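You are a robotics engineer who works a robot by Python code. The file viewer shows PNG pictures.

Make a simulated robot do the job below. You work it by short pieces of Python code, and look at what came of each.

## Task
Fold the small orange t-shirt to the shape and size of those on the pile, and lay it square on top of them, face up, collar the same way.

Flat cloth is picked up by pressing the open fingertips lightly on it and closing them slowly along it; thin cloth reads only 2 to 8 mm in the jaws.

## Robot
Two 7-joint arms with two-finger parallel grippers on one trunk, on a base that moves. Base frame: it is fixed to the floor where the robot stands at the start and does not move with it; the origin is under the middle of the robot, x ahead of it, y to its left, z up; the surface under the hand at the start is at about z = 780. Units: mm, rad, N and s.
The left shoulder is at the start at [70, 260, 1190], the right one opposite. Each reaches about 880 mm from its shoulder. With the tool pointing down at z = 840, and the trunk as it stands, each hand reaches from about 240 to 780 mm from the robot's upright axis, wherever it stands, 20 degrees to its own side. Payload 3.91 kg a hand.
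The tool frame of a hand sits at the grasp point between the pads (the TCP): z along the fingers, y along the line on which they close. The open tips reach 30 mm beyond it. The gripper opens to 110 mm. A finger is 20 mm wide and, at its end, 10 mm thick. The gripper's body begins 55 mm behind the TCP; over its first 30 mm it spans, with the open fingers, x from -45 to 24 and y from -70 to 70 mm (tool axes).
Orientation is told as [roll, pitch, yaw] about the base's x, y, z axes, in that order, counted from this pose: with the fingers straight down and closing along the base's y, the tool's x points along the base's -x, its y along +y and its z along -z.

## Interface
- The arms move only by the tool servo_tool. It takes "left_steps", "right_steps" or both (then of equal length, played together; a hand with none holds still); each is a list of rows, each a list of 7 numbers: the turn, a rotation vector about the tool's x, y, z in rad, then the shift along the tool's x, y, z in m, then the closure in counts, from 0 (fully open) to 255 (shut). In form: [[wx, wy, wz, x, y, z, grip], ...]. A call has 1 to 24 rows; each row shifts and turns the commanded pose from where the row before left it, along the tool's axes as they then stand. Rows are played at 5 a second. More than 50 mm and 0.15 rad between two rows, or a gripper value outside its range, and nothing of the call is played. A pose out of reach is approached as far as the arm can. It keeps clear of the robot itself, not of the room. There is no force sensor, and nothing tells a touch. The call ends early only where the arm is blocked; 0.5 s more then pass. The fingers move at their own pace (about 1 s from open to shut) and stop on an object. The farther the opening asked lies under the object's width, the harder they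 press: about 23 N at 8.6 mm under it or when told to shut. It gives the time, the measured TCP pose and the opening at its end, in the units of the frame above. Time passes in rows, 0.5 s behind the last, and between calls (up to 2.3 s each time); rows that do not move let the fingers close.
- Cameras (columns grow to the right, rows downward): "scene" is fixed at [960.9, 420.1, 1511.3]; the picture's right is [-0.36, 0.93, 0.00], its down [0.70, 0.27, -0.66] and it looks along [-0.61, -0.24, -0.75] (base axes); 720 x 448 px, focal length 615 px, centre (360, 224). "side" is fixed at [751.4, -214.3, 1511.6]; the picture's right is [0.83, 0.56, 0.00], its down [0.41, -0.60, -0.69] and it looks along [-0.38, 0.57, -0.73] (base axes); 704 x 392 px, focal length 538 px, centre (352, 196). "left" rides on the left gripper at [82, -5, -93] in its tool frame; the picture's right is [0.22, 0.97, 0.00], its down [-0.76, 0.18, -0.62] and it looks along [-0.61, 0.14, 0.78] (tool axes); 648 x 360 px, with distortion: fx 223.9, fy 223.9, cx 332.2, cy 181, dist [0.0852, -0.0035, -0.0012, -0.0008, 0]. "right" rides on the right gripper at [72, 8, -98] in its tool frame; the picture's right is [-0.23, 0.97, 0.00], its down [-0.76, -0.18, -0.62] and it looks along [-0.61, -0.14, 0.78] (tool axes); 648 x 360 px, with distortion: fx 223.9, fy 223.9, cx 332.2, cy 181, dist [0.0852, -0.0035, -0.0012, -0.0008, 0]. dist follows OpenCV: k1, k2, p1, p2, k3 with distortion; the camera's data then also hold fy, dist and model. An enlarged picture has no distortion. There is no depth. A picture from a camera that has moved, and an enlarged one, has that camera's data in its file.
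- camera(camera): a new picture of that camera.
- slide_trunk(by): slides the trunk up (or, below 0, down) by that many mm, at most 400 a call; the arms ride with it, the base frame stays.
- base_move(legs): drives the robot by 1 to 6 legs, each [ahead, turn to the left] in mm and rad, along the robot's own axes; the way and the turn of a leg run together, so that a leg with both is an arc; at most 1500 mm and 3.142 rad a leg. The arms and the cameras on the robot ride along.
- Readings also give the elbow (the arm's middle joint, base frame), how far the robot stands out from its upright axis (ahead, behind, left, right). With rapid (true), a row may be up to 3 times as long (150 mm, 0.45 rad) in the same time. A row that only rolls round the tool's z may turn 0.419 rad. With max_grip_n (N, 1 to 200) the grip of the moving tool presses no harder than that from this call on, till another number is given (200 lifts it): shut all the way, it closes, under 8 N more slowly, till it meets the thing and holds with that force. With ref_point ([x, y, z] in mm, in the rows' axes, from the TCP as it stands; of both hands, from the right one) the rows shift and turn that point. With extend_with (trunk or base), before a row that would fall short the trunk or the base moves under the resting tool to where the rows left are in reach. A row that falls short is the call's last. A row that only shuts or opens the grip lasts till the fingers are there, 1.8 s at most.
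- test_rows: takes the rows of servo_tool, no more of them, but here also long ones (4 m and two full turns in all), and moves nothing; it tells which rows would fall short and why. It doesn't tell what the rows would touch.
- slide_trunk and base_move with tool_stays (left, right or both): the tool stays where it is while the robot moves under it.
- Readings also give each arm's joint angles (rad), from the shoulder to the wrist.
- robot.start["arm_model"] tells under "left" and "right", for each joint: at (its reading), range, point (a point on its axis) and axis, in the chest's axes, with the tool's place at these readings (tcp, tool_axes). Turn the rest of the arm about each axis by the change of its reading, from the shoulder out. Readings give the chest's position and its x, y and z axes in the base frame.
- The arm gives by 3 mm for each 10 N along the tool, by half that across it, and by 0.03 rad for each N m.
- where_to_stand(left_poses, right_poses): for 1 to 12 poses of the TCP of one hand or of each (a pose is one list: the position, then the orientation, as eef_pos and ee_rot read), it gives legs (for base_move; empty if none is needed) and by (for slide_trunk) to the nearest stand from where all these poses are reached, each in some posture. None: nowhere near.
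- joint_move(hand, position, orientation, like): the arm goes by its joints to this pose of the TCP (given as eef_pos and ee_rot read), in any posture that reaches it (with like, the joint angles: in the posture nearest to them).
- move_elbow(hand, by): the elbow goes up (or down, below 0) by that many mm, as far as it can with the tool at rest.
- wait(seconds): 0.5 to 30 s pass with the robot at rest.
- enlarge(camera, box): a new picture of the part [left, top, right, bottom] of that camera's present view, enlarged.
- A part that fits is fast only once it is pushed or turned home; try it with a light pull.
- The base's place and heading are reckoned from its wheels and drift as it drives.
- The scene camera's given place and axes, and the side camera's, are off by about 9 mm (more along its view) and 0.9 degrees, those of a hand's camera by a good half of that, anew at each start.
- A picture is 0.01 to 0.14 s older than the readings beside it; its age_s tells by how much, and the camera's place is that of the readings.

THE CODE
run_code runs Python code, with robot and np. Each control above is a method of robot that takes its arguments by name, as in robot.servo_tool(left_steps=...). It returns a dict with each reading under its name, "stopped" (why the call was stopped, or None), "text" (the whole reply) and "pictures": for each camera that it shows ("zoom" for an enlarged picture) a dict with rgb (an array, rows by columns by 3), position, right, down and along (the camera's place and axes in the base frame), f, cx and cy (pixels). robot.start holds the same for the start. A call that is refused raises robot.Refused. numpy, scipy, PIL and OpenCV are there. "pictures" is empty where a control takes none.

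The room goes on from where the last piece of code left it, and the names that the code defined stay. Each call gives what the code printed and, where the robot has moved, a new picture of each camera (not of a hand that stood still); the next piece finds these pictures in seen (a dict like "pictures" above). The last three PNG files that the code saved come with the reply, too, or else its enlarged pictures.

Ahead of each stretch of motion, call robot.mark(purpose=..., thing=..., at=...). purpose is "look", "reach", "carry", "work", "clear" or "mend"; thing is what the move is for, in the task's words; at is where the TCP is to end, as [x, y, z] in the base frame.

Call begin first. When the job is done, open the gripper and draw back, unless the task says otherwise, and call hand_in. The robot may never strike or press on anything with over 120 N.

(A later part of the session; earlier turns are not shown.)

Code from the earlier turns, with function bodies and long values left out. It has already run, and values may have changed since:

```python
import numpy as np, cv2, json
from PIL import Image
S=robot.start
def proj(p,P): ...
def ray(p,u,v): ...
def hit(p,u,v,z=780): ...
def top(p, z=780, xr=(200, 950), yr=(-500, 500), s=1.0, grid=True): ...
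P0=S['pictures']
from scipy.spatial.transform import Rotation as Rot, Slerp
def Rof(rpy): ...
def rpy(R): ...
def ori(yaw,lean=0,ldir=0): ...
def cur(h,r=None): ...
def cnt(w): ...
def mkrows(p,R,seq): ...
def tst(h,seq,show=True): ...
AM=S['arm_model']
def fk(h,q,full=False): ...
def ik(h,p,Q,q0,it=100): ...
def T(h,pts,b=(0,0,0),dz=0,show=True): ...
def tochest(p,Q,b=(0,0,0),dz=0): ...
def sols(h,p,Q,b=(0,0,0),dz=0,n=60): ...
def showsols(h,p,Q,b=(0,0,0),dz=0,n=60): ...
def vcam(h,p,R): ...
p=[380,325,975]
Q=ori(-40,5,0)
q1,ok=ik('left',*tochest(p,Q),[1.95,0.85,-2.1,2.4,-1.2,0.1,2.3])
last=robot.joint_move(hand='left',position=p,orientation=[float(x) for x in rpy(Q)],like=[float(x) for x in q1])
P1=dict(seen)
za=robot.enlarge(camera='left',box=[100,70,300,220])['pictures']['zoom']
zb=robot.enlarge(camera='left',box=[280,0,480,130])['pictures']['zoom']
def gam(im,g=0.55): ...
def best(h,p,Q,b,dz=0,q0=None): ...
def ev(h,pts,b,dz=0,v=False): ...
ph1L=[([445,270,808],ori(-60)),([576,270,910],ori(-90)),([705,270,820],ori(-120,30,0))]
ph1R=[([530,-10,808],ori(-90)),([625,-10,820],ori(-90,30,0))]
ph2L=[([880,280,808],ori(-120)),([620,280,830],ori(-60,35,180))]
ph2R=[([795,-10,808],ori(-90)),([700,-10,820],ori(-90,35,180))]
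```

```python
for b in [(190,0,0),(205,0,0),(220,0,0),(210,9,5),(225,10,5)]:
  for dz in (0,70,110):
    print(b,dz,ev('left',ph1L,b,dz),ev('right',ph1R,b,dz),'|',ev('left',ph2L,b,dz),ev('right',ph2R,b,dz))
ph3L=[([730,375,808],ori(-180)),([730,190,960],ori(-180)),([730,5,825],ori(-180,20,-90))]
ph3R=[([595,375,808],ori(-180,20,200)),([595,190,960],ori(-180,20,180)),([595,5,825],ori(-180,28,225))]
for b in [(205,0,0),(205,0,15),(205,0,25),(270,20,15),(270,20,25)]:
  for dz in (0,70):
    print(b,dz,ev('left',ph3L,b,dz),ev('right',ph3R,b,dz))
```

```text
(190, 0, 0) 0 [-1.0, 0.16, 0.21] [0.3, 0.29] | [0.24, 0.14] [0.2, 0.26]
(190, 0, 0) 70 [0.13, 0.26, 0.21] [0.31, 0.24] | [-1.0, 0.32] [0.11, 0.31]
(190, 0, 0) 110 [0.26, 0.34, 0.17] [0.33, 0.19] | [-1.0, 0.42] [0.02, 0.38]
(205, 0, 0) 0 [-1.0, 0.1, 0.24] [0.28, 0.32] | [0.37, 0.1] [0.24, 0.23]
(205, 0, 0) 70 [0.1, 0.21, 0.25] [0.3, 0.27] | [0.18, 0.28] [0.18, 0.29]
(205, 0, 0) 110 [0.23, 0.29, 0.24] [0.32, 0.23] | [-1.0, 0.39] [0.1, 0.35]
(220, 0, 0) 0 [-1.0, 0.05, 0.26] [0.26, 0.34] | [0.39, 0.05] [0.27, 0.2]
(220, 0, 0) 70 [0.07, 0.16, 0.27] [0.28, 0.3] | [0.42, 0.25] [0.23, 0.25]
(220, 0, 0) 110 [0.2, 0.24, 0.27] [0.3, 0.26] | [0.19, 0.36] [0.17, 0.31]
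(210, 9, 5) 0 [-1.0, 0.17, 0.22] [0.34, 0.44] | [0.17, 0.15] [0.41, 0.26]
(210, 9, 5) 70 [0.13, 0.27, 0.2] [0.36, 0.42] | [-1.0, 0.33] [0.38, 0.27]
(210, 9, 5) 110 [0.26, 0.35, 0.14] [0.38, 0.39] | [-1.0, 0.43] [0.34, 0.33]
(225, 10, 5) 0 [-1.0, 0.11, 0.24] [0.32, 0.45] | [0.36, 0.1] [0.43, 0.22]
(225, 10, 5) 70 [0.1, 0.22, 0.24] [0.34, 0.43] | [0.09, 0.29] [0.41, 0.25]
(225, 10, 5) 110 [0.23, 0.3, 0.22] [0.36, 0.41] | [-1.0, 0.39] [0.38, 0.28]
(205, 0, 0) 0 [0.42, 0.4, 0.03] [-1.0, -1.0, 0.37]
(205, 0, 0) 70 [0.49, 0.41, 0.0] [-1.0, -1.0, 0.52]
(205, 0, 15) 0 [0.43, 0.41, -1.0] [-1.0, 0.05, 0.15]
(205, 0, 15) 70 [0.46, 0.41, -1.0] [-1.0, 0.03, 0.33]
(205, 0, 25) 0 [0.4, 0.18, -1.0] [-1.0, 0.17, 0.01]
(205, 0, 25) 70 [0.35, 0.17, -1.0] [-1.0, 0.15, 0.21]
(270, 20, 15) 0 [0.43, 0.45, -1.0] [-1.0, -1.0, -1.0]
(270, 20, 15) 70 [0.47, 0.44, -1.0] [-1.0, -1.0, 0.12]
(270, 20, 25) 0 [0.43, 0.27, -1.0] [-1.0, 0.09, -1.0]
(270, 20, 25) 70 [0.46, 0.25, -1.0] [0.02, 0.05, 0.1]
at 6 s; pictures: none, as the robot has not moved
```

```python
OBS=[]  # (camera, picture, readings, stand)
for k in P0: OBS.append((k,P0[k],S,0))
OBS.append(('left',P1['left'],dict(last),0))
robot.mark(purpose='reach',thing='orange t-shirt',at=[600,325,1055])
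last=robot.slide_trunk(by=80); print(last['stopped'],last['time_s'])
last=robot.base_move(legs=[[220,0]]); print(last['text'])
```

```text
None 7.0
time_s: 9.4
left_eef_pos: [594.5, 326.0, 1055.3]
left_ee_rot: [-0.056, 0.066, -0.703]
left_gripper_width: 110.0
left_joint angles: [2.065, 0.88, -2.066, 2.337, -1.3, 0.239, 2.271]
left_elbow: [524.0, 535.0, 1381.0]
right_eef_pos: [668.3, -41.5, 1160.5]
right_ee_rot: [0.0, 0.0, -0.005]
right_gripper_width: 110.0
right_joint angles: [2.051, 0.133, -1.681, 1.826, -1.403, 0.449, -3.005]
right_elbow: [622.1, -279.0, 1442.0]
trunk travel left (down, up): [-780.0, 160.0]
robot x, y, heading: [213.0, 3.2, -0.002]
stands out: [500.0, 280.0, 610.0, 340.0]
chest position: [213.4, 2.2, 1269.6]
chest axes: [[1.0, -0.0029, 0.0009], [0.0029, 1.0, -0.0002], [-0.0009, 0.0002, 1.0]]
at 9 s; pictures: scene, right, left, side
```

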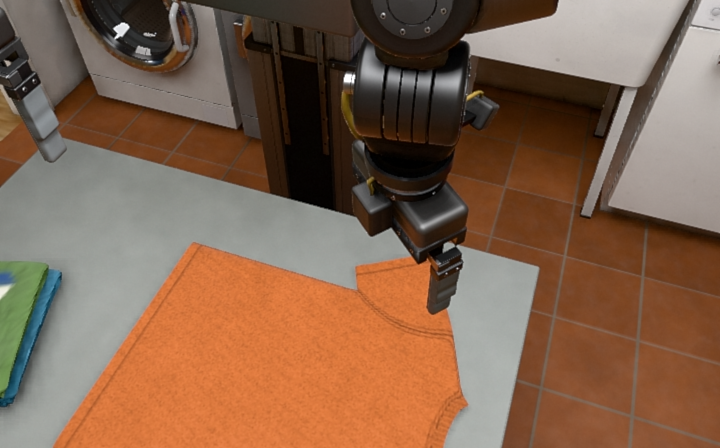

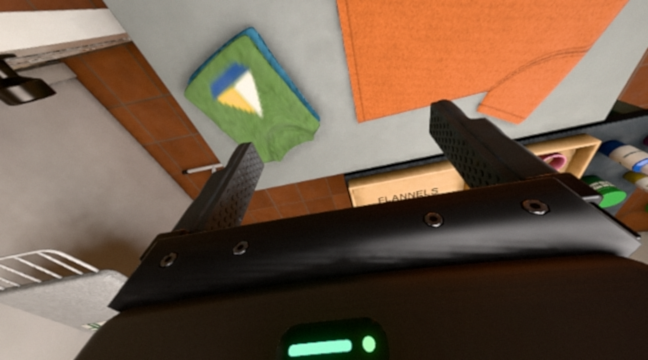

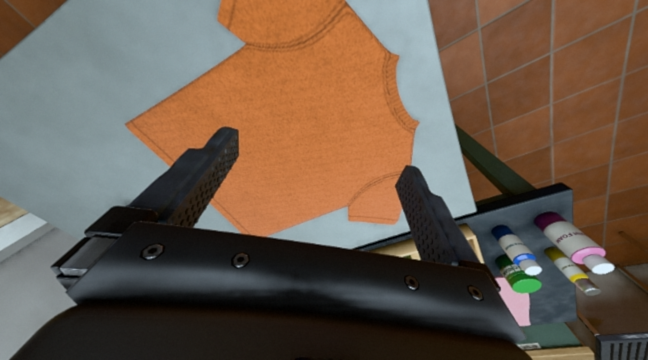

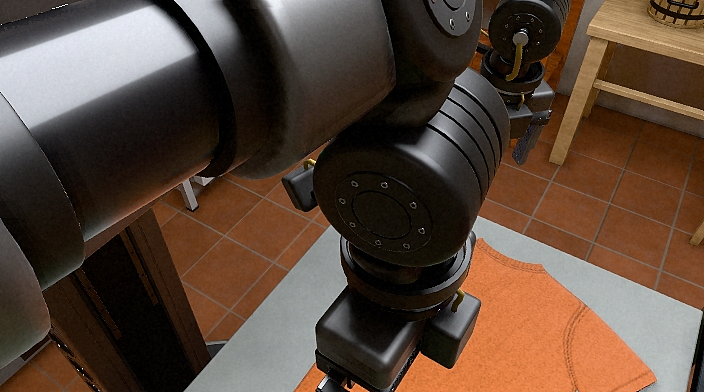

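```python
P2=dict(seen)
for k in ('left','right'): OBS.append((k,P2[k],dict(last),1))
zp=robot.enlarge(camera='right',box=[170,15,340,180])['pictures']['zoom']
print(zp['rgb'].shape,zp['f'])
Image.fromarray(zp['rgb']).resize((zp['rgb'].shape[1]*2,zp['rgb'].shape[0]*2),Image.BICUBIC).save('a.png')
Image.fromarray(top(zp,z=800,xr=(570,920),yr=(-400,-60),s=2.5)).save('b.png')
Image.fromarray(np.vstack([top(P2['left'],xr=(350,1050)),top(P2['right'],xr=(500,1050))])).save('c.png')
```

```text
(359, 648, 3) 508.9
at 9 s; pictures: a.png, b.png, c.png
```

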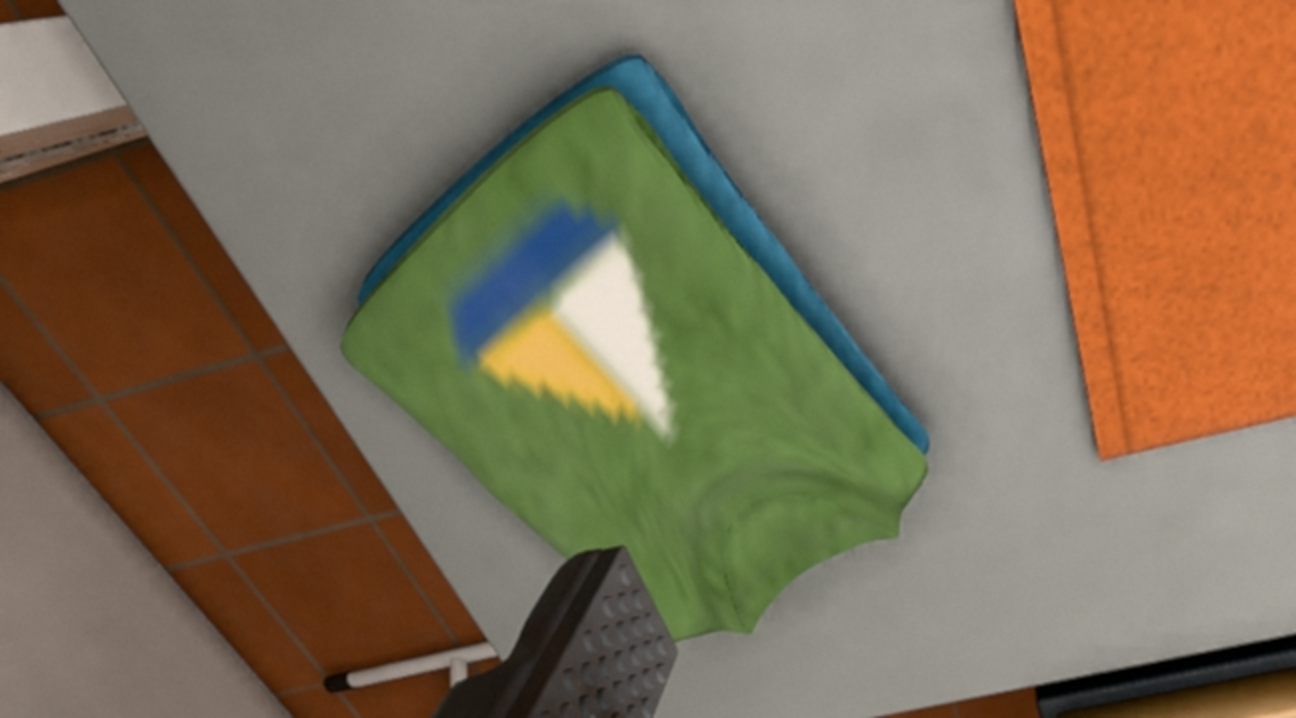

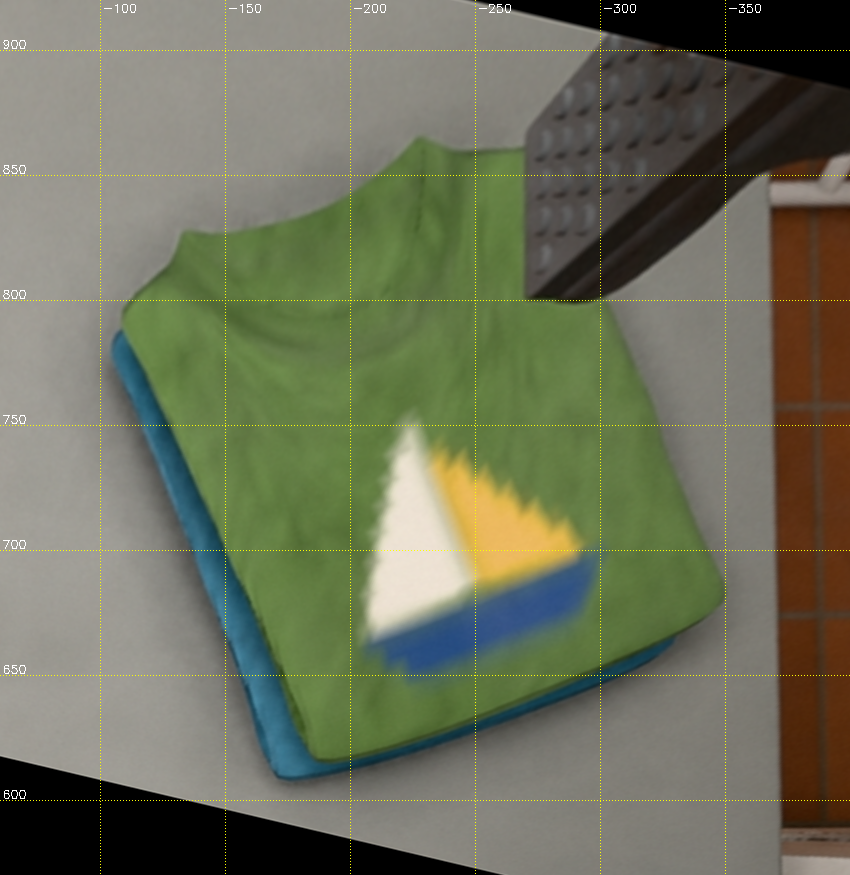

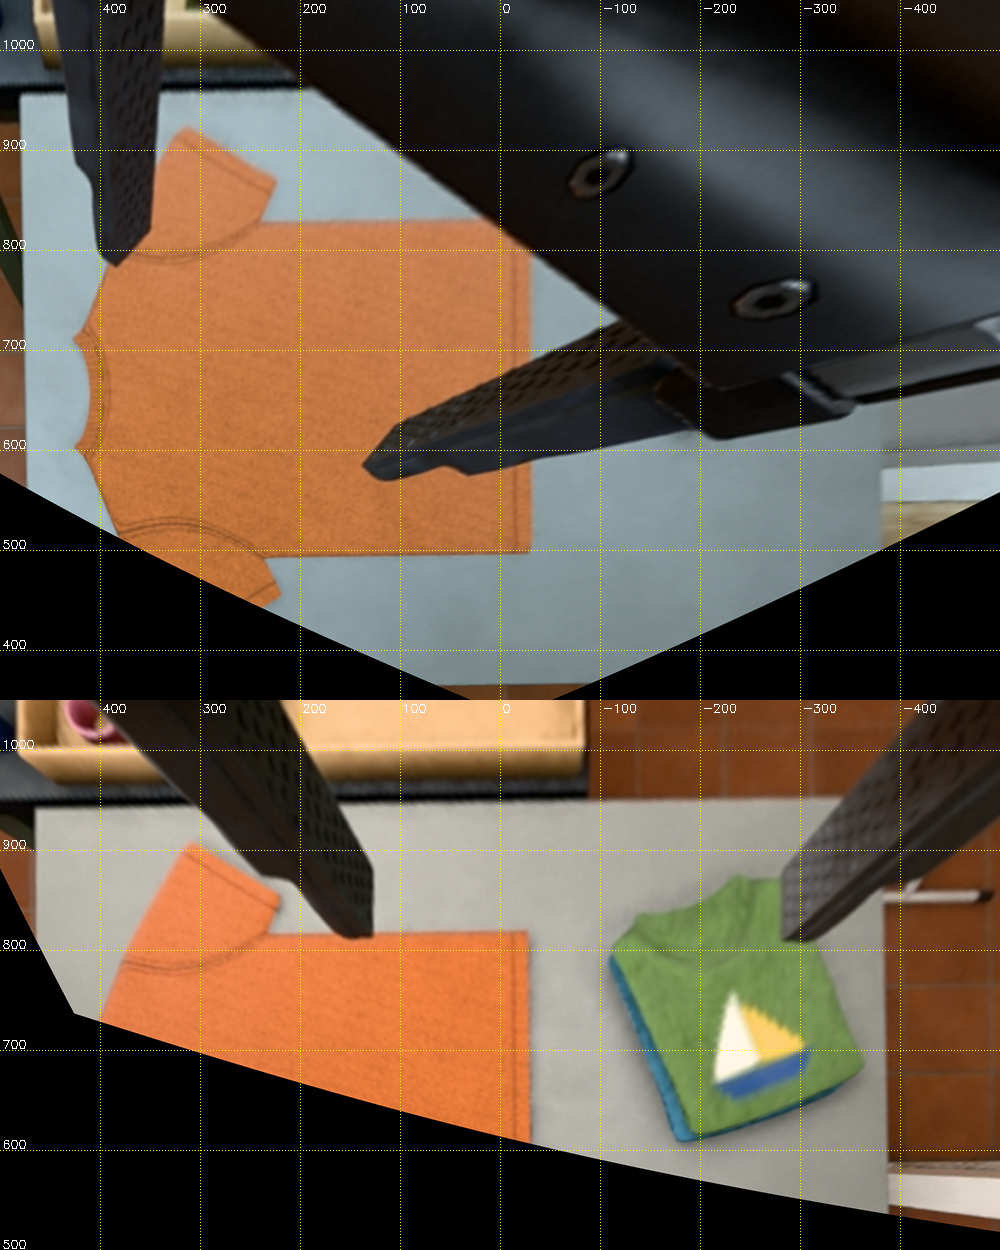

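```python
from scipy.optimize import least_squares
V0=dict(H1=(495,-32),U1=(493,232),C1b=(455,218),C1t=(400,305),S1=(520,378),B1=(590,408),B2=(725,410),S2=(797,383),C2t=(920,310),C2b=(865,225),U2=(828,238),H2=(828,-28),
        T1=(362,465),T2=(368,-388),T3=(960,472),T4=(965,-382))
LINES=[('H1','U1','s'),('U1','C1b','s'),('C1b','C1t','s'),('S1','B1','s'),('B2','S2','s'),('C2t','C2b','s'),('C2b','U2','s'),('U2','H2','s'),('H2','H1','s'),
       ('T2','T1','t'),('T1','T3','t'),('T3','T4','t'),('T4','T2','t')]
CN=['scene','side','left','right']
def corr(k,p,x,stand):
    c=dict(p); i=CN.index(k); d=x['cam'][i]
    M=np.array([p['right'],p['down'],p['along']]).T
    U,_,Vt=np.linalg.svd(M);M=U@Vt
    pos=np.array(p['position'])+M@d[:3]; M=M@Rot.from_rotvec(d[3:]).as_matrix()
    if k in('left','right') and stand>0:
        e=x['drift'][stand-1];Rz=Rot.from_euler('z',e[2]).as_matrix();o=np.array([213,0,0])
        pos=Rz@(pos-o)+o+[e[0],e[1],0];M=Rz@M
    c['position']=pos;c['right'],c['down'],c['along']=M.T
    return c
def rays(p,uv):
    uv=np.asarray(uv,float).reshape(-1,2)
    if p.get('dist') is not None:
        K=np.array([[p['f'],0,p['cx']],[0,p.get('fy',p['f']),p['cy']],[0,0,1]])
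        q=cv2.undistortPointsIter(uv[:,None],K,np.array(p['dist'],float),None,None,(3,50,1e-9))[:,0]
    else: q=(uv-[p['cx'],p['cy']])/p['f']
    return np.c_[q,np.ones(len(q))]
def samp(p,uv):
    uv=(uv-0.5).astype(np.float32)   # pixel centres at +0.5
    return cv2.remap(p['rgb'].astype(np.float32),uv[...,0],uv[...,1],cv2.INTER_LINEAR,borderValue=(-1,-1,-1))
def edgepts(c,A,B,typ,z,rngmm):
    A=np.array(A,float);B=np.array(B,float);L=np.linalg.norm(B-A);t=(B-A)/L;n=np.array([-t[1],t[0]])
    cen=np.array([660,150 if typ=='s' else 40])
    if typ=='t' and (A-cen)@n<0: n=-n
    if typ=='s':
        poly=np.array([V0[k] for k in list(V0)[:12]],np.float32)
        if cv2.pointPolygonTest(poly,tuple(map(float,(A+B)/2+n*6)),False)>0:n=-n
    m=min(12,L*0.3) if typ=='s' else 30
    ss=np.arange(m,L-m,6 if typ=='s' else 15);ds=np.arange(-rngmm,rngmm,0.5)
    XY=A+ss[:,None,None]*t+ds[None,:,None]*n
    uv=proj(c,np.concatenate([XY,np.full(XY.shape[:2]+(1,),z)],-1))
    im=samp(c,uv);out=[]
    sm=im.sum(-1)+1e-6;org=(im[...,0]-im[...,2])/sm
    isor=(org>0.2)&(im[...,0]>170);isg=(abs(org)<0.09)&(sm>300)&(sm<720)&(abs(im[...,1]-(im[...,0]+im[...,2])/2)<14)
    for i in range(len(ss)):
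        f=org[i] if typ=='s' else sm[i]/600-1.0*abs(org[i])
        pxmm=np.linalg.norm(uv[i,-1]-uv[i,0])/(2*rngmm);w=int(max(6,min(16,2*2.5/pxmm)))
        bestj,bg=None,0
        for j in range(w+2,len(ds)-w-3):
            if (im[i,j-w-2:j+w+3]<0).any():continue
            if typ=='s': ok=isor[i,j-w-2:j-w+1].all() and isg[i,j+w:j+w+3].all()
            else: ok=isg[i,j-w-2:j-w+1].all() and org[i,j+w]>0.15 and im[i,j+w,0]<175
            g=f[j-2]-f[j+2]
            if ok and g>bg:bestj,bg=j,g
        if bestj is not None:
            j=bestj;mid=(f[j-w]+f[j+w])/2;seg=f[j-w:j+w+1];k=np.argmax(seg<mid)
            if k==0:continue
            fr=(seg[k-1]-mid)/(seg[k-1]-seg[k]+1e-9);jj=j-w+k-1
            out.append((*(uv[i,jj]*(1-fr)+uv[i,jj+1]*fr),pxmm))
    return np.array(out).reshape(-1,3)
NS=1
def unpack(v):
    return dict(cam=v[:24].reshape(4,6)*[1,1,1,1e-3,1e-3,1e-3],z=780+v[24],drift=v[25:25+3*NS].reshape(-1,3)*[1,1,1e-3],ln=v[25+3*NS:].reshape(-1,2))
def lineAB(i,x):
    A=np.array(V0[LINES[i][0]],float);B=np.array(V0[LINES[i][1]],float);t=(B-A)/np.linalg.norm(B-A);n=np.array([-t[1],t[0]])
    return A+n*x['ln'][i,0],B+n*x['ln'][i,1]
def collect(v,rngmm):
    x=unpack(v);D=[]
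    for oi,(k,p,r,st) in enumerate(OBS):
        c=corr(k,p,x,st)
        for i,(a,b_,typ) in enumerate(LINES):
            if typ=='s' and r.get('noshirt'):continue
            e=edgepts(c,*lineAB(i,x),typ,x['z']+(1.5 if typ=='s' else 0),rngmm)
            if len(e)>=2:D.append((oi,i,rays(p,e[:,:2]),e[:,2]))
    return D
def resid(v,D,det=False):
    x=unpack(v);cs=[corr(k,p,x,st) for k,p,r,st in OBS];out=[];info=[]
    for oi,i,q,pxmm in D:
        c=cs[oi];d=q@np.array([c['right'],c['down'],c['along']]);z=x['z']+(1.5 if LINES[i][2]=='s' else 0)
        P=(c['position']+d*((z-c['position'][2])/d[:,2])[:,None])[:,:2]
        A,B=lineAB(i,x);t=(B-A)/np.linalg.norm(B-A);e=(P-A)@np.array([-t[1],t[0]])
        out.append(e/np.hypot(0.5/pxmm,0.7)/np.sqrt(max(1,len(e)/6)));info.append((OBS[oi][0],oi,LINES[i][:2],len(e),np.median(e).round(1),e.std().round(1)))
    if det:return info
    pr=np.r_[v[:12]/np.tile([5,5,8,10,10,10],2),v[12:24]/np.tile([3,3,4,6,6,6],2),v[24]/6,v[25:25+3*NS]/np.tile([5,4,8],NS),v[25+3*NS:]/60]
    return np.r_[np.concatenate(out),pr]
vv=np.zeros(25+3*NS+2*len(LINES))
for rg in (40,20,14):
    D=collect(vv,rg);sol=least_squares(resid,vv,args=(D,),loss='soft_l1');vv=sol.x;print(len(D),sol.cost)
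X=unpack(vv);print(vv[:24].reshape(4,6).round(1),X['z'],vv[25:28])
cov=np.linalg.inv(sol.jac.T@sol.jac);print(np.sqrt(np.diag(cov))[:28].round(1))
for i in range(len(LINES)):print(LINES[i],np.round(lineAB(i,X),1).tolist())
print([i for i in resid(vv,D,True) if abs(i[4])>1 or i[5]>1.5])
```

```text
code14:44: RuntimeWarning: divide by zero encountered in scalar divide
  pxmm=np.linalg.norm(uv[i,-1]-uv[i,0])/(2*rngmm);w=int(max(6,min(16,2*2.5/pxmm)))
59 143.65394004080366
59 58.98413882652535
59 44.29518617250733
[[  2.   -0.1   7.4 -12.1  -1.    9.3]
 [  0.2  -0.2  -2.8  21.8   4.4   7.5]
 [ -1.2  -0.4   1.6  10.9  -0.2  -2.2]
 [ -2.2   1.8  -1.4  -6.2  10.4   1.7]] 776.5161236479388 [ 3.50141199  0.19857768 -2.23654424]
[3.5 3.1 3.4 3.  3.5 3.2 3.6 3.6 3.9 3.6 3.6 3.3 1.  1.7 1.9 1.7 2.5 2.5
 2.4 2.4 2.4 2.5 3.  2.4 2.9 1.  1.  1.5]
('H1', 'U1', 's') [[498.5, -32.0], [494.1, 232.0]]
('U1', 'C1b', 's') [[491.8, 235.3], [455.3, 217.1]]
('C1b', 'C1t', 's') [[455.9, 218.6], [400.5, 305.3]]
('S1', 'B1', 's') [[517.9, 382.9], [588.2, 412.1]]
('B2', 'S2', 's') [[726.9, 415.1], [799.0, 388.2]]
('C2t', 'C2b', 's') [[918.8, 310.8], [866.2, 224.2]]
('C2b', 'U2', 's') [[865.4, 226.0], [829.2, 241.5]]
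('U2', 'H2', 's') [[827.1, 238.0], [829.8, -28.0]]
('H2', 'H1', 's') [[828.0, -25.5], [495.0, -31.1]]
('T2', 'T1', 't') [[370.6, -388.0], [357.6, 465.0]]
('T1', 'T3', 't') [[361.9, 471.3], [959.9, 481.1]]
('T3', 'T4', 't') [[958.2, 472.0], [969.1, -382.0]]
('T4', 'T2', 't') [[965.0, -383.5], [368.1, -393.4]]
[('scene', 0, ('C1b', 'C1t'), 14, np.float64(1.1), np.float64(0.2)), ('left', 2, ('T1', 'T3'), 36, np.float64(1.4), np.float64(1.0)), ('left', 5, ('C2t', 'C2b'), 13, np.float64(1.5), np.float64(0.4)), ('right', 6, ('T3', 'T4'), 21, np.float64(0.7), np.float64(1.8))]
at 9 s; pictures: none, as the robot has not moved
```

```python
DR=np.array(X['drift'][0])
def cal(k,p,st=None):
    """calibrated camera in the frame the robot now reckons in"""
    c=corr(k,p,X,0)
    if k in('scene','side') or st==0:
        Rz=Rot.from_euler('z',-DR[2]).as_matrix();o=np.array([213,0,0])
        c['position']=Rz@(c['position']-o-[DR[0],DR[1],0])+o
        for a in('right','down','along'):c[a]=Rz@c[a]
    return c
cA=cal('right',zp);cB=cal('right',z1r) if False else None
cB=cal('right',P0['right'],0);cC=cal('scene',P0['scene'])
for z in np.arange(785,825,3.):
    a=top(cA,z,(635,750),(-290,-195),2,False).astype(float);b_=top(cB,z,(635,750),(-290,-195),2,False).astype(float);c_=top(cC,z,(635,665),(-255,-205),2,False).astype(float);a2=top(cA,z,(635,665),(-255,-205),2,False).astype(float)
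    f=lambda u:(u-u.mean((0,1))).ravel()
    print(z,np.corrcoef(f(a),f(b_))[0,1].round(3),np.corrcoef(f(a2),f(c_))[0,1].round(3))
Image.fromarray(np.hstack([top(cA,803,(580,900),(-380,-80),2),top(cC,803,(580,900),(-380,-80),2),top(cB,803,(580,900),(-380,-80),2)])).save('a.png')
Image.fromarray(np.hstack([top(cal('scene',P0['scene']),778,(370,950),(-60,450),1.5),top(cal('left',P2['left']),778,(370,950),(-60,450),1.5)])).save('b.png')
```

```text
785.0 0.601 0.082
788.0 0.631 0.125
791.0 0.665 0.16
794.0 0.702 0.187
797.0 0.744 0.202
800.0 0.788 0.206
803.0 0.835 0.195
806.0 0.879 0.172
809.0 0.918 0.153
812.0 0.945 0.14
815.0 0.958 0.123
818.0 0.952 0.098
821.0 0.921 0.072
824.0 0.855 0.047
at 9 s; pictures: a.png, b.png
```

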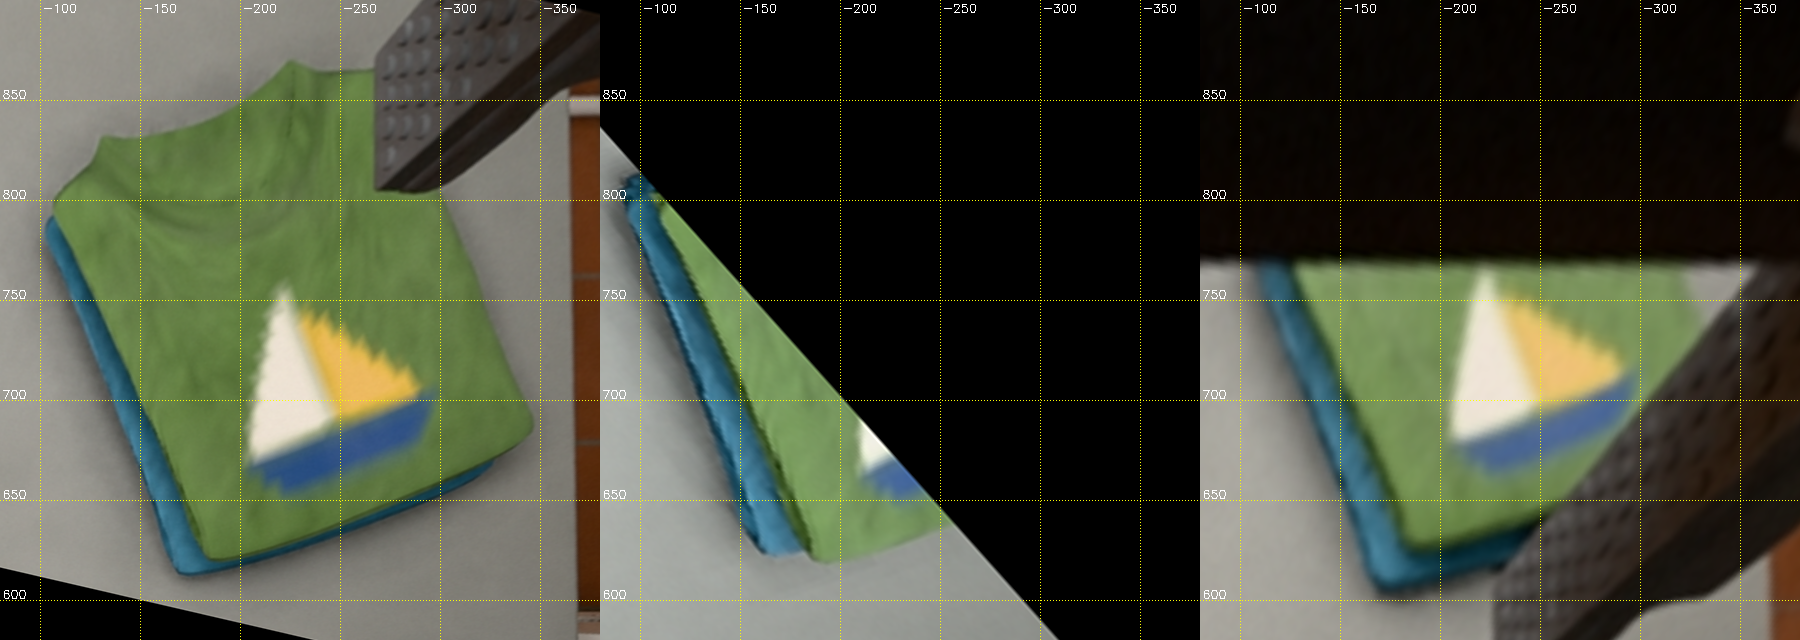

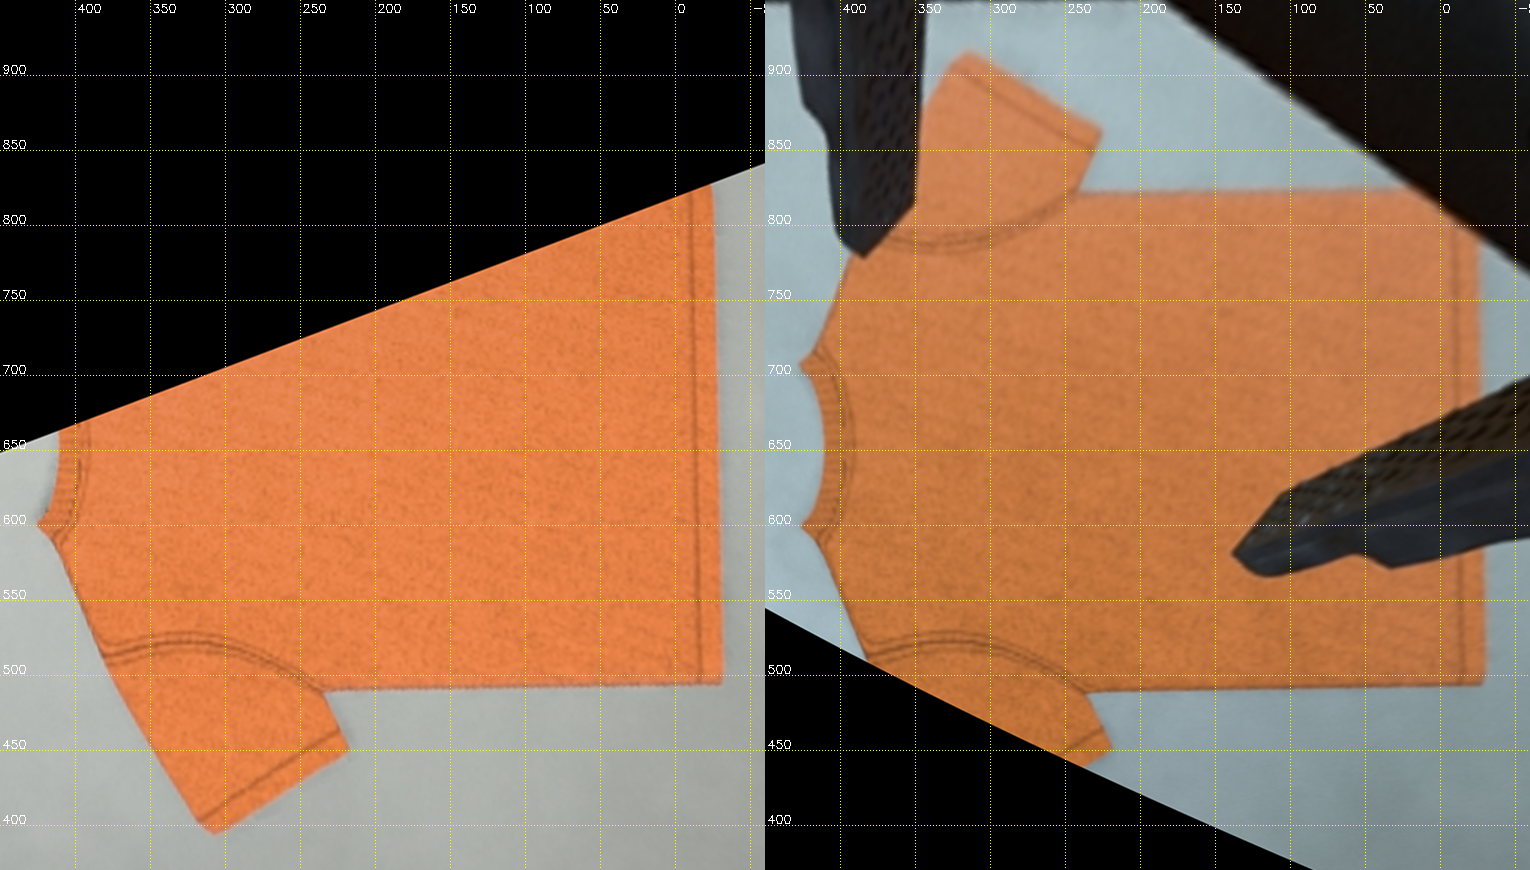

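```python
bnow=(213,3,0)
for yaw in (0,-180):
    print(yaw,ev('right',[([502,-5,900],ori(yaw)),([502,-5,807],ori(yaw)),([570,15,860],ori(yaw,20,0)),([650,15,815],ori(yaw,45,0))],bnow,80,True))
    print(yaw,ev('right',[([818,0,807],ori(yaw)),([670,15,815],ori(yaw,45,180))],bnow,80,True))
print(ev('left',[([445,276,900],ori(-57)),([445,276,807],ori(-57)),([565,287,900],ori(-90,10,0)),([680,285,820],ori(-123,30,-33))],bnow,80,True))
T('left',[([445,276,870],ori(-57)),([445,276,805],ori(-57)),([462,287,805],ori(-57)),([565,287,900],ori(-90,10,0)),([680,285,820],ori(-123,30,-33))],(213,3.2,-0.1))
T('right',[([502,-5,870],ori(0)),([502,-5,805],ori(0)),([502,15,805],ori(0)),([570,15,860],ori(0,20,0)),([650,15,815],ori(0,45,0))],(213,3.2,-0.1));
```

```text
[502, -5, 900] [ 1.58 -0.18 -2.03  2.15 -1.18 -0.24 -2.42]
    [502, -5, 807] [ 1.32 -0.15 -2.12  1.93 -1.18 -0.41 -2.64]
    [570, 15, 860] [ 1.65 -0.2  -2.33  1.67 -0.69  0.34 -2.85]
    [650, 15, 815] None
0 [0.22, 0.25, 0.15, -1.0]
    [818, 0, 807] [ 1.34 -0.34 -2.39  0.5  -0.96  0.5   2.67]
    [670, 15, 815] [ 0.76  0.13 -1.52  1.71 -0.79 -1.59  2.31]
0 [0.06, 0.42]
    [502, -5, 900] [ 1.54 -0.17 -1.99  2.15 -1.24 -0.25  0.71]
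    [502, -5, 807] [ 1.31 -0.14 -2.1   1.93 -1.2  -0.41  0.49]
    [570, 15, 860] [ 1.46 -0.08 -2.02  1.62 -1.09  0.22  0.13]
    [650, 15, 815] None
-180 [0.23, 0.26, 0.32, -1.0]
    [818, 0, 807] [ 1.35 -0.34 -2.41  0.52 -0.94  0.5  -0.45]
    [670, 15, 815] [ 1.31 -0.33 -2.32  1.62 -1.4  -0.96  0.69]
-180 [0.06, 0.07]
    [445, 276, 900] None
    [445, 276, 807] [ 1.27  0.63 -2.33  2.4  -1.01 -0.83  2.2 ]
    [565, 287, 900] [ 1.61  0.73 -2.11  2.21 -1.16 -0.1   1.42]
    [680, 285, 820] [ 1.48  0.22 -2.35  1.28 -1.25  0.38  0.45]
[-1.0, 0.12, 0.3, 0.22]
left left hand would fall short: row 1, 2 (row 1: joint 3, 4 at its end (1 is at the shoulder); short by 151.0 mm and 0.192 rad; another posture of the arm reaches the last pose; with extend_with the robot looks for a place from which the rows are in reach)
right right hand would fall short: row 5 (row 5: joint 3, 7 at its end (1 is at the shoulder); short by 35.0 mm and 0.157 rad; the last pose is in reach with the trunk moved by -100.0 mm; with extend_with the robot looks for a place from which the rows are in reach)
at 9 s; pictures: scene, side
```

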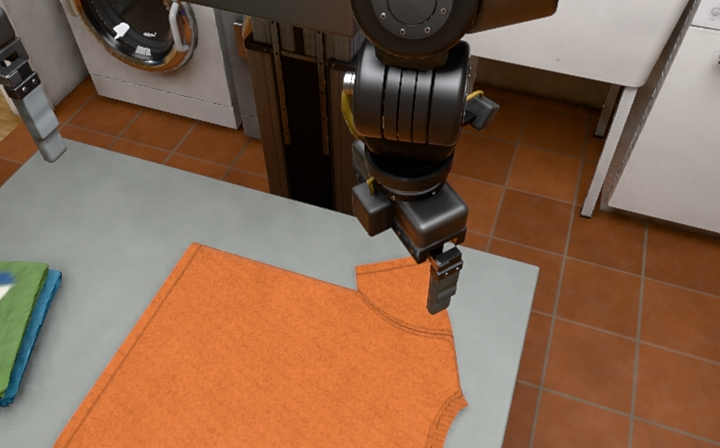

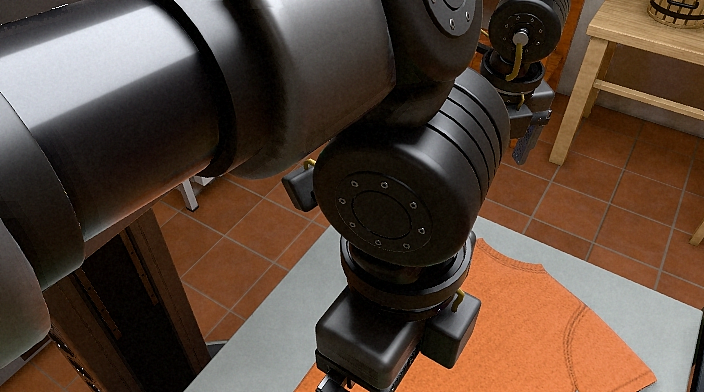

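```python
a=robot.enlarge(camera='side',box=[460,225,577,290])['pictures']['zoom']
b_=robot.enlarge(camera='scene',box=[0,255,120,330])['pictures']['zoom']
c_=robot.enlarge(camera='scene',box=[0,335,120,410])['pictures']['zoom']
d_=robot.enlarge(camera='right',box=[200,20,308,80])['pictures']['zoom']
Image.fromarray(top(cal('side',a),778,(560,750),(360,440),7,False)).transpose(Image.ROTATE_270).save('a.png')
Image.fromarray(np.vstack([b_['rgb'],c_['rgb']])).resize((1080,1344),Image.BICUBIC).save('b.png')
Image.fromarray(d_['rgb']).resize((1296,718),Image.BICUBIC).save('c.png')
```

```text
at 9 s; pictures: a.png, b.png, c.png
```

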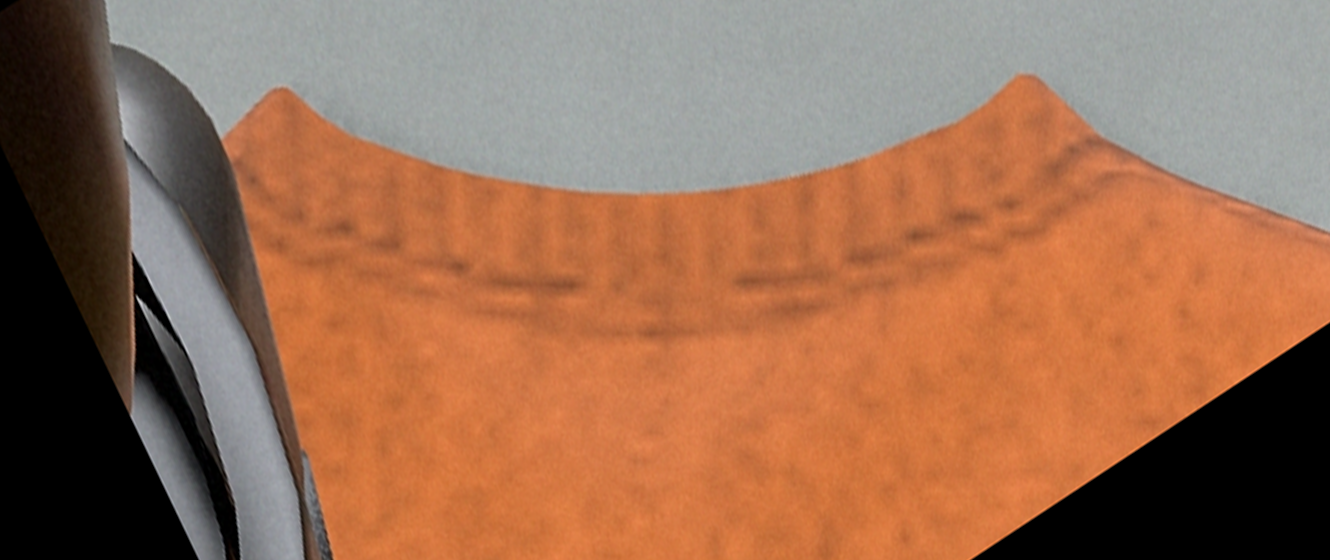

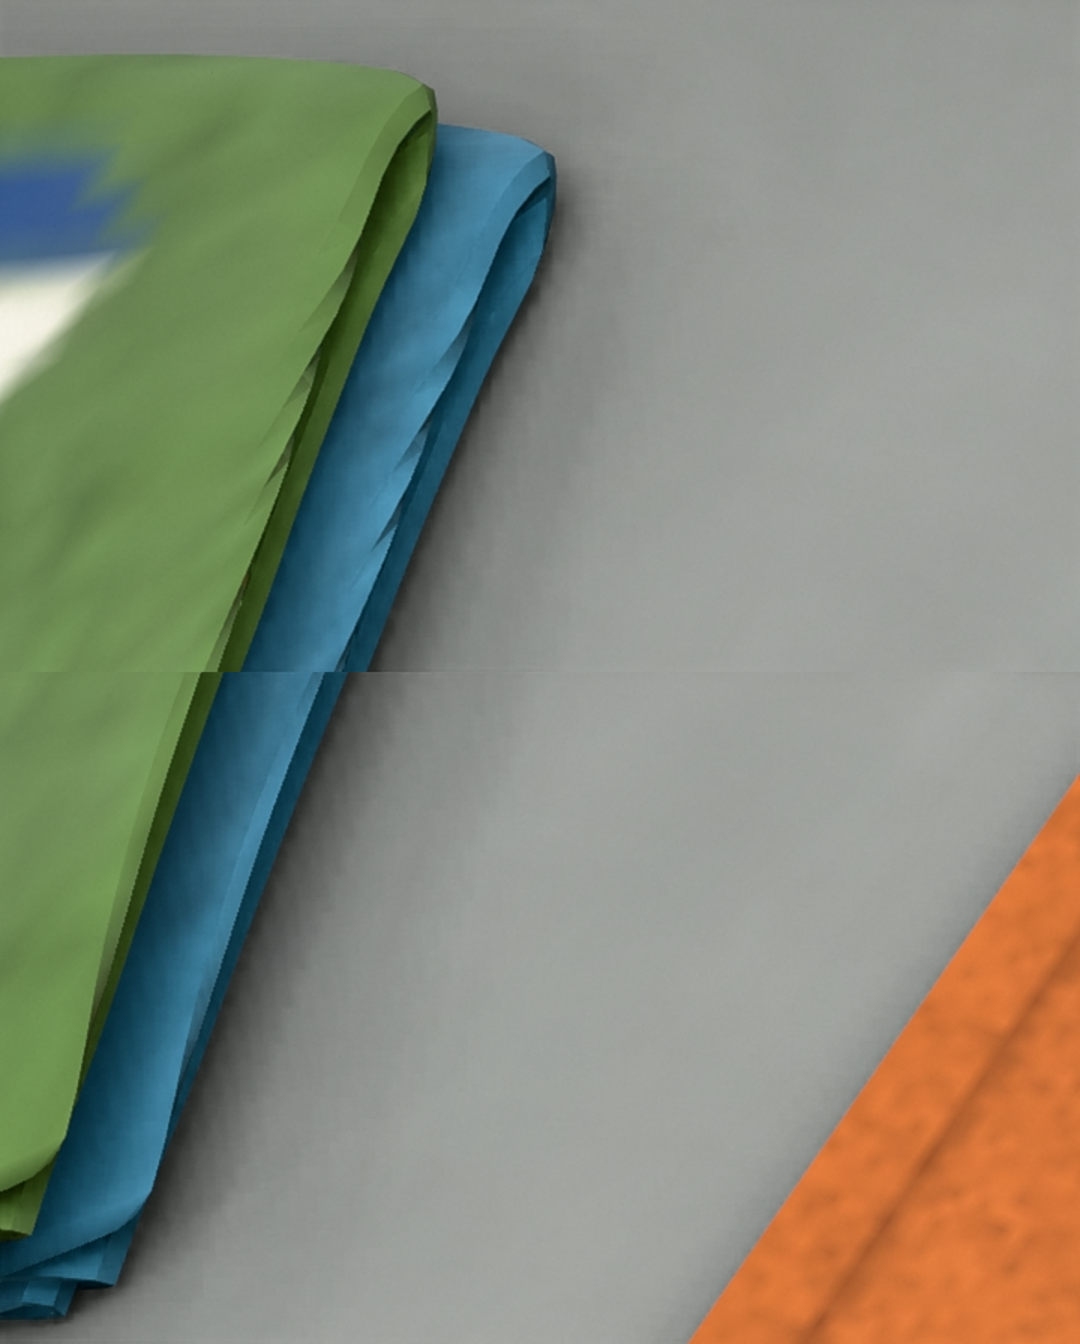

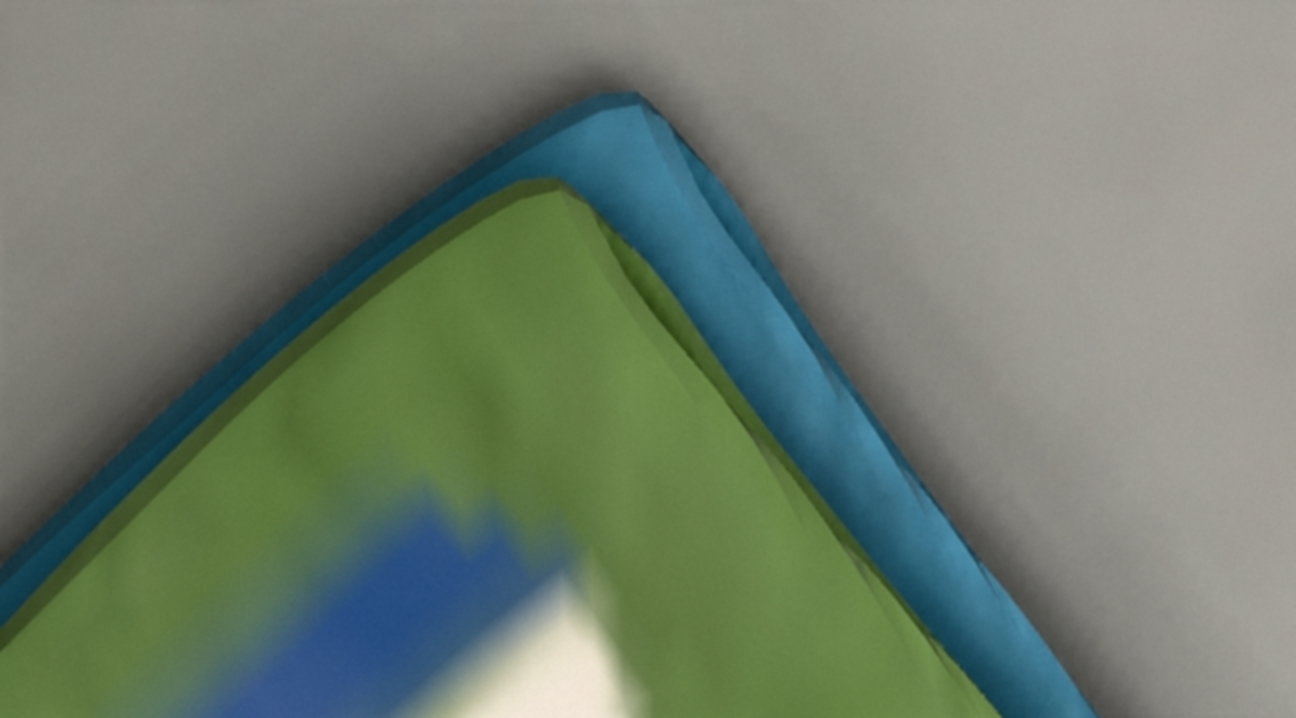

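```python
from scipy.interpolate import CubicSpline,PchipInterpolator
W={'left':110,'right':110}
def path(p0,R0_,w0,way,n,ease=True):
    """way: list of (fraction, pos, R, width); smooth interpolation to n rows"""
    ts=[0]+[a[0] for a in way];Ps=np.array([p0]+[a[1] for a in way],float);ws=[w0]+[a[3] for a in way]
    sl=Slerp(ts,Rot.from_matrix(np.array([R0_]+[a[2] for a in way])))
    f=PchipInterpolator(ts,Ps) if len(ts)>2 else (lambda t:Ps[0]+(Ps[1]-Ps[0])*t)
    u=np.arange(1,n+1)/n
    if ease:u=0.5*u+0.5*(3*u*u-2*u**3)
    u=np.clip(u,0,1)
    return [(f(t),sl(t).as_matrix(),float(np.interp(t,ts,ws))) for t in u]
def go(L=None,R=None,test=False,start=None,quiet=False,**kw):
    global last
    a={}
    for h,s in(('left',L),('right',R)):
        if s is not None:
            p,Q=(start or {}).get(h) or cur(h);a[h+'_steps']=mkrows(p,Q,s)
            m=np.array(a[h+'_steps']);print(h,'rows',len(m),'max step',(np.linalg.norm(m[:,3:6],axis=1).max()*1000).round(1),np.linalg.norm(m[:,:3],axis=1).max().round(3)) if test else None
    if test:
        r=robot.test_rows(**a);print(r['text']);return r
    last=robot.servo_tool(**a,**kw)
    print('t',last['time_s'],'stopped',last['stopped'])
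    if last['stopped'] or 'short' in last['text']:print(last['text'])
    for h,s in(('left',L),('right',R)):
        if s is not None:
            W[h]=s[-1][2];CMD[h]=(np.array(s[-1][0],float),s[-1][1]);p,Q=cur(h)
            print(h,'at',p,'err',(p-s[-1][0]).round(1),Rot.from_matrix(Q@s[-1][1].T).as_rotvec().round(3),'w',last[h+'_gripper_width'],'q',last[h+'_joint angles'],'chest z',last['chest position'][2])
    return last
CMD={}
sL=path(*cur('left'),110,[(0.5,[535,298,925],ori(-50,2,0),60),(0.8,[470,282,852],ori(-57),40),(1,[445,276,832],ori(-57),40)],14)
sR=path(*cur('right'),110,[(0.55,[565,-22,950],ori(-55),55),(1,[519,-16,832],ori(-90),32)],14)
go(sL,sR,test=True);
```

```text
left rows 14 max step 32.0 0.038
right rows 14 max step 35.2 0.154
every row is in reach
at 9 s; pictures: scene, side
```

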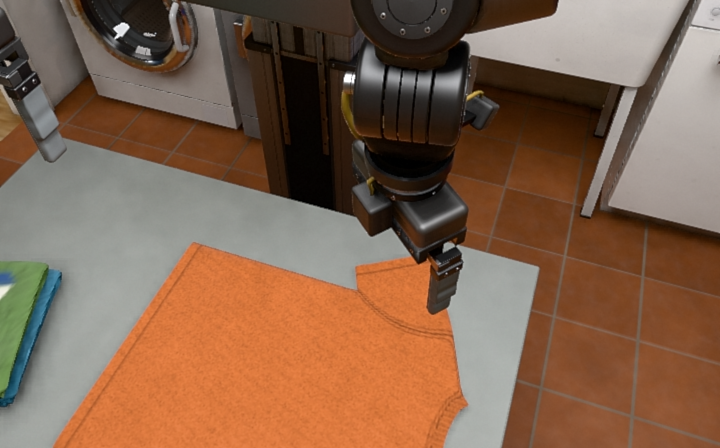

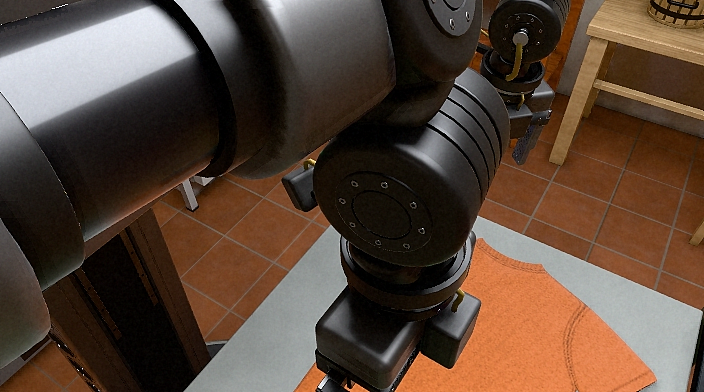

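```python
sL=path(*cur('left'),110,[(0.5,[535,298,925],ori(-50,2,0),60),(0.8,[470,282,852],ori(-57),40),(1,[445,276,832],ori(-57),40)],15)
sR=path(*cur('right'),110,[(0.55,[565,-22,950],ori(-52),55),(1,[519,-16,832],ori(-90),32)],15)
robot.mark(purpose='reach',thing='near sleeve and near hem corner of the orange t-shirt',at=[445,276,832])
go(sL,sR);
```

```text
t 12.9 stopped None
left at [445.7 275.7 832.1] err [ 0.7 -0.3  0.1] [ 0.004  0.    -0.005] w 39.9 q [1.292, 0.62, -2.276, 2.487, -1.162, -0.813, 2.351] chest z 1269.8
right at [519.2 -16.7 831.4] err [ 0.2 -0.7 -0.6] [-0.004  0.002  0.004] w 32.3 q [1.398, -0.117, -2.096, 1.988, -1.169, -0.356, -1.072] chest z 1269.8
at 13 s; pictures: scene, right, left, side
```

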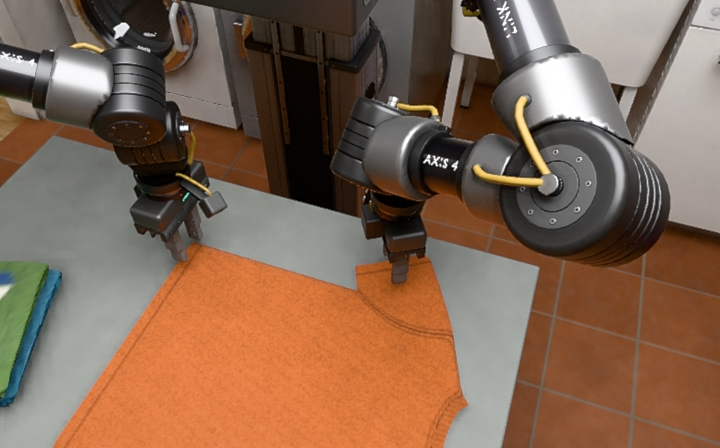

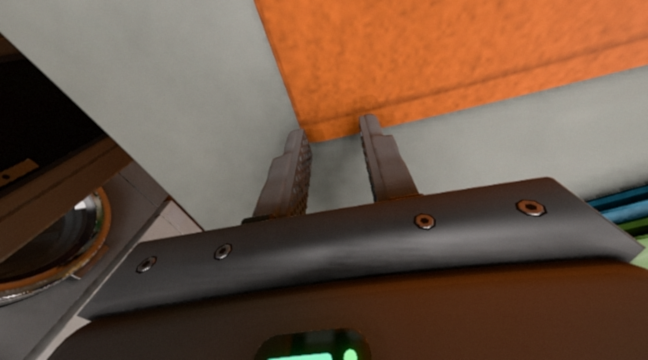

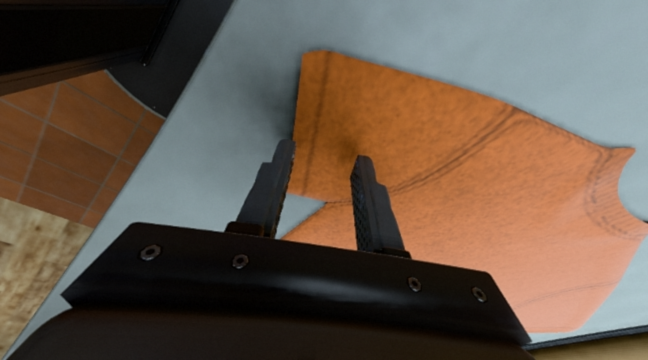

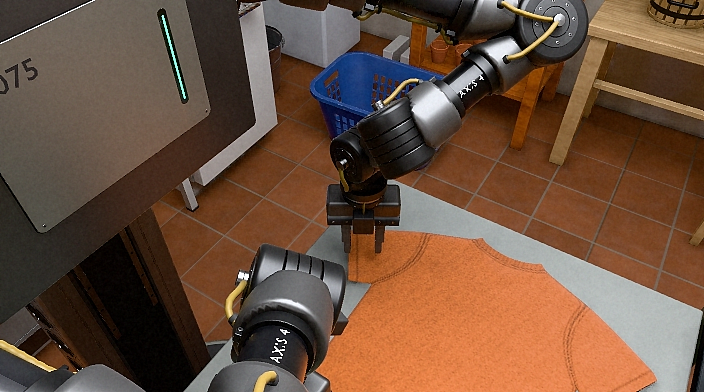

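```python
P3=dict(seen)
for k in ('left','right'): OBS.append((k,P3[k],dict(last),1))
for rg in (16,12):
    D=collect(vv,rg);sol=least_squares(resid,vv,args=(D,),loss='soft_l1');vv=sol.x;print(len(D),sol.cost)
X=unpack(vv);print(vv[:24].reshape(4,6).round(1),X['z'],vv[25:28]);DR=np.array(X['drift'][0])
cov=np.linalg.inv(sol.jac.T@sol.jac);print(np.sqrt(np.diag(cov))[:28].round(1))
print([i for i in resid(vv,D,True) if i[1]>=7])
def foot(h,p,Q,w):
    return [np.array([p+Q@[x,s*y,30] for x,y in((-10,w/2),(10,w/2),(10,w/2+10),(-10,w/2+10))]) for s in(1,-1)]
def drawtop(im,polys,xr,yr,s,col=(0,255,255)):
    for P in polys:
        q=np.array([[(yr[1]-a[1])*s,(xr[1]-a[0])*s] for a in P]);cv2.polylines(im,[q.round().astype(np.int32)],True,col,1)
    return im
ims=[];raw=[]
for h,xr,yr in(('left',(380,520),(200,340)),('right',(460,600),(-70,70))):
    z=robot.enlarge(camera=h,box=[230,70,430,200])['pictures']['zoom'];c=cal(h,z)
    F=foot(h,*cur(h),last[h+'_gripper_width'])
    ims.append(drawtop(top(c,X['z']+1.5,xr,yr,4),F,xr,yr,4))
    im=z['rgb'].copy()
    for P in F:cv2.polylines(im,[proj(c,P).round().astype(np.int32)],True,(0,255,255),1)
    raw.append(im)
Image.fromarray(np.hstack(ims)).save('a.png');Image.fromarray(np.vstack(raw)).resize((972,1077),Image.BICUBIC).save('b.png')
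```

```text
65 59.04217132863622
66 56.12472348407912
[[  5.9  -1.2   8.3 -10.9  -3.5   8.1]
 [ -0.2  -3.3  -0.9  22.3   5.3   5.7]
 [ -1.2  -0.   -1.1   8.2   2.4  -3.2]
 [  1.6   2.3  -4.3  -9.3  10.1  -0.7]] 780.8307483043593 [ 2.02431617  0.95813149 -2.52237919]
[3.1 2.9 2.4 3.  3.1 1.9 3.4 3.7 2.4 3.8 3.6 2.1 0.7 1.5 1.6 1.3 1.2 1.1
 0.8 1.5 1.8 2.1 1.4 1.5 2.2 0.4 0.8 1.3]
[('left', 7, ('H1', 'U1'), 3, np.float64(0.1), np.float64(0.2)), ('left', 7, ('S1', 'B1'), 9, np.float64(-0.2), np.float64(0.1)), ('left', 7, ('T2', 'T1'), 25, np.float64(-0.5), np.float64(1.2)), ('right', 8, ('H1', 'U1'), 10, np.float64(0.1), np.float64(0.0)), ('right', 8, ('H2', 'H1'), 24, np.float64(-0.1), np.float64(0.2)), ('right', 8, ('T2', 'T1'), 9, np.float64(-0.1), np.float64(0.5))]
at 13 s; pictures: a.png, b.png
```

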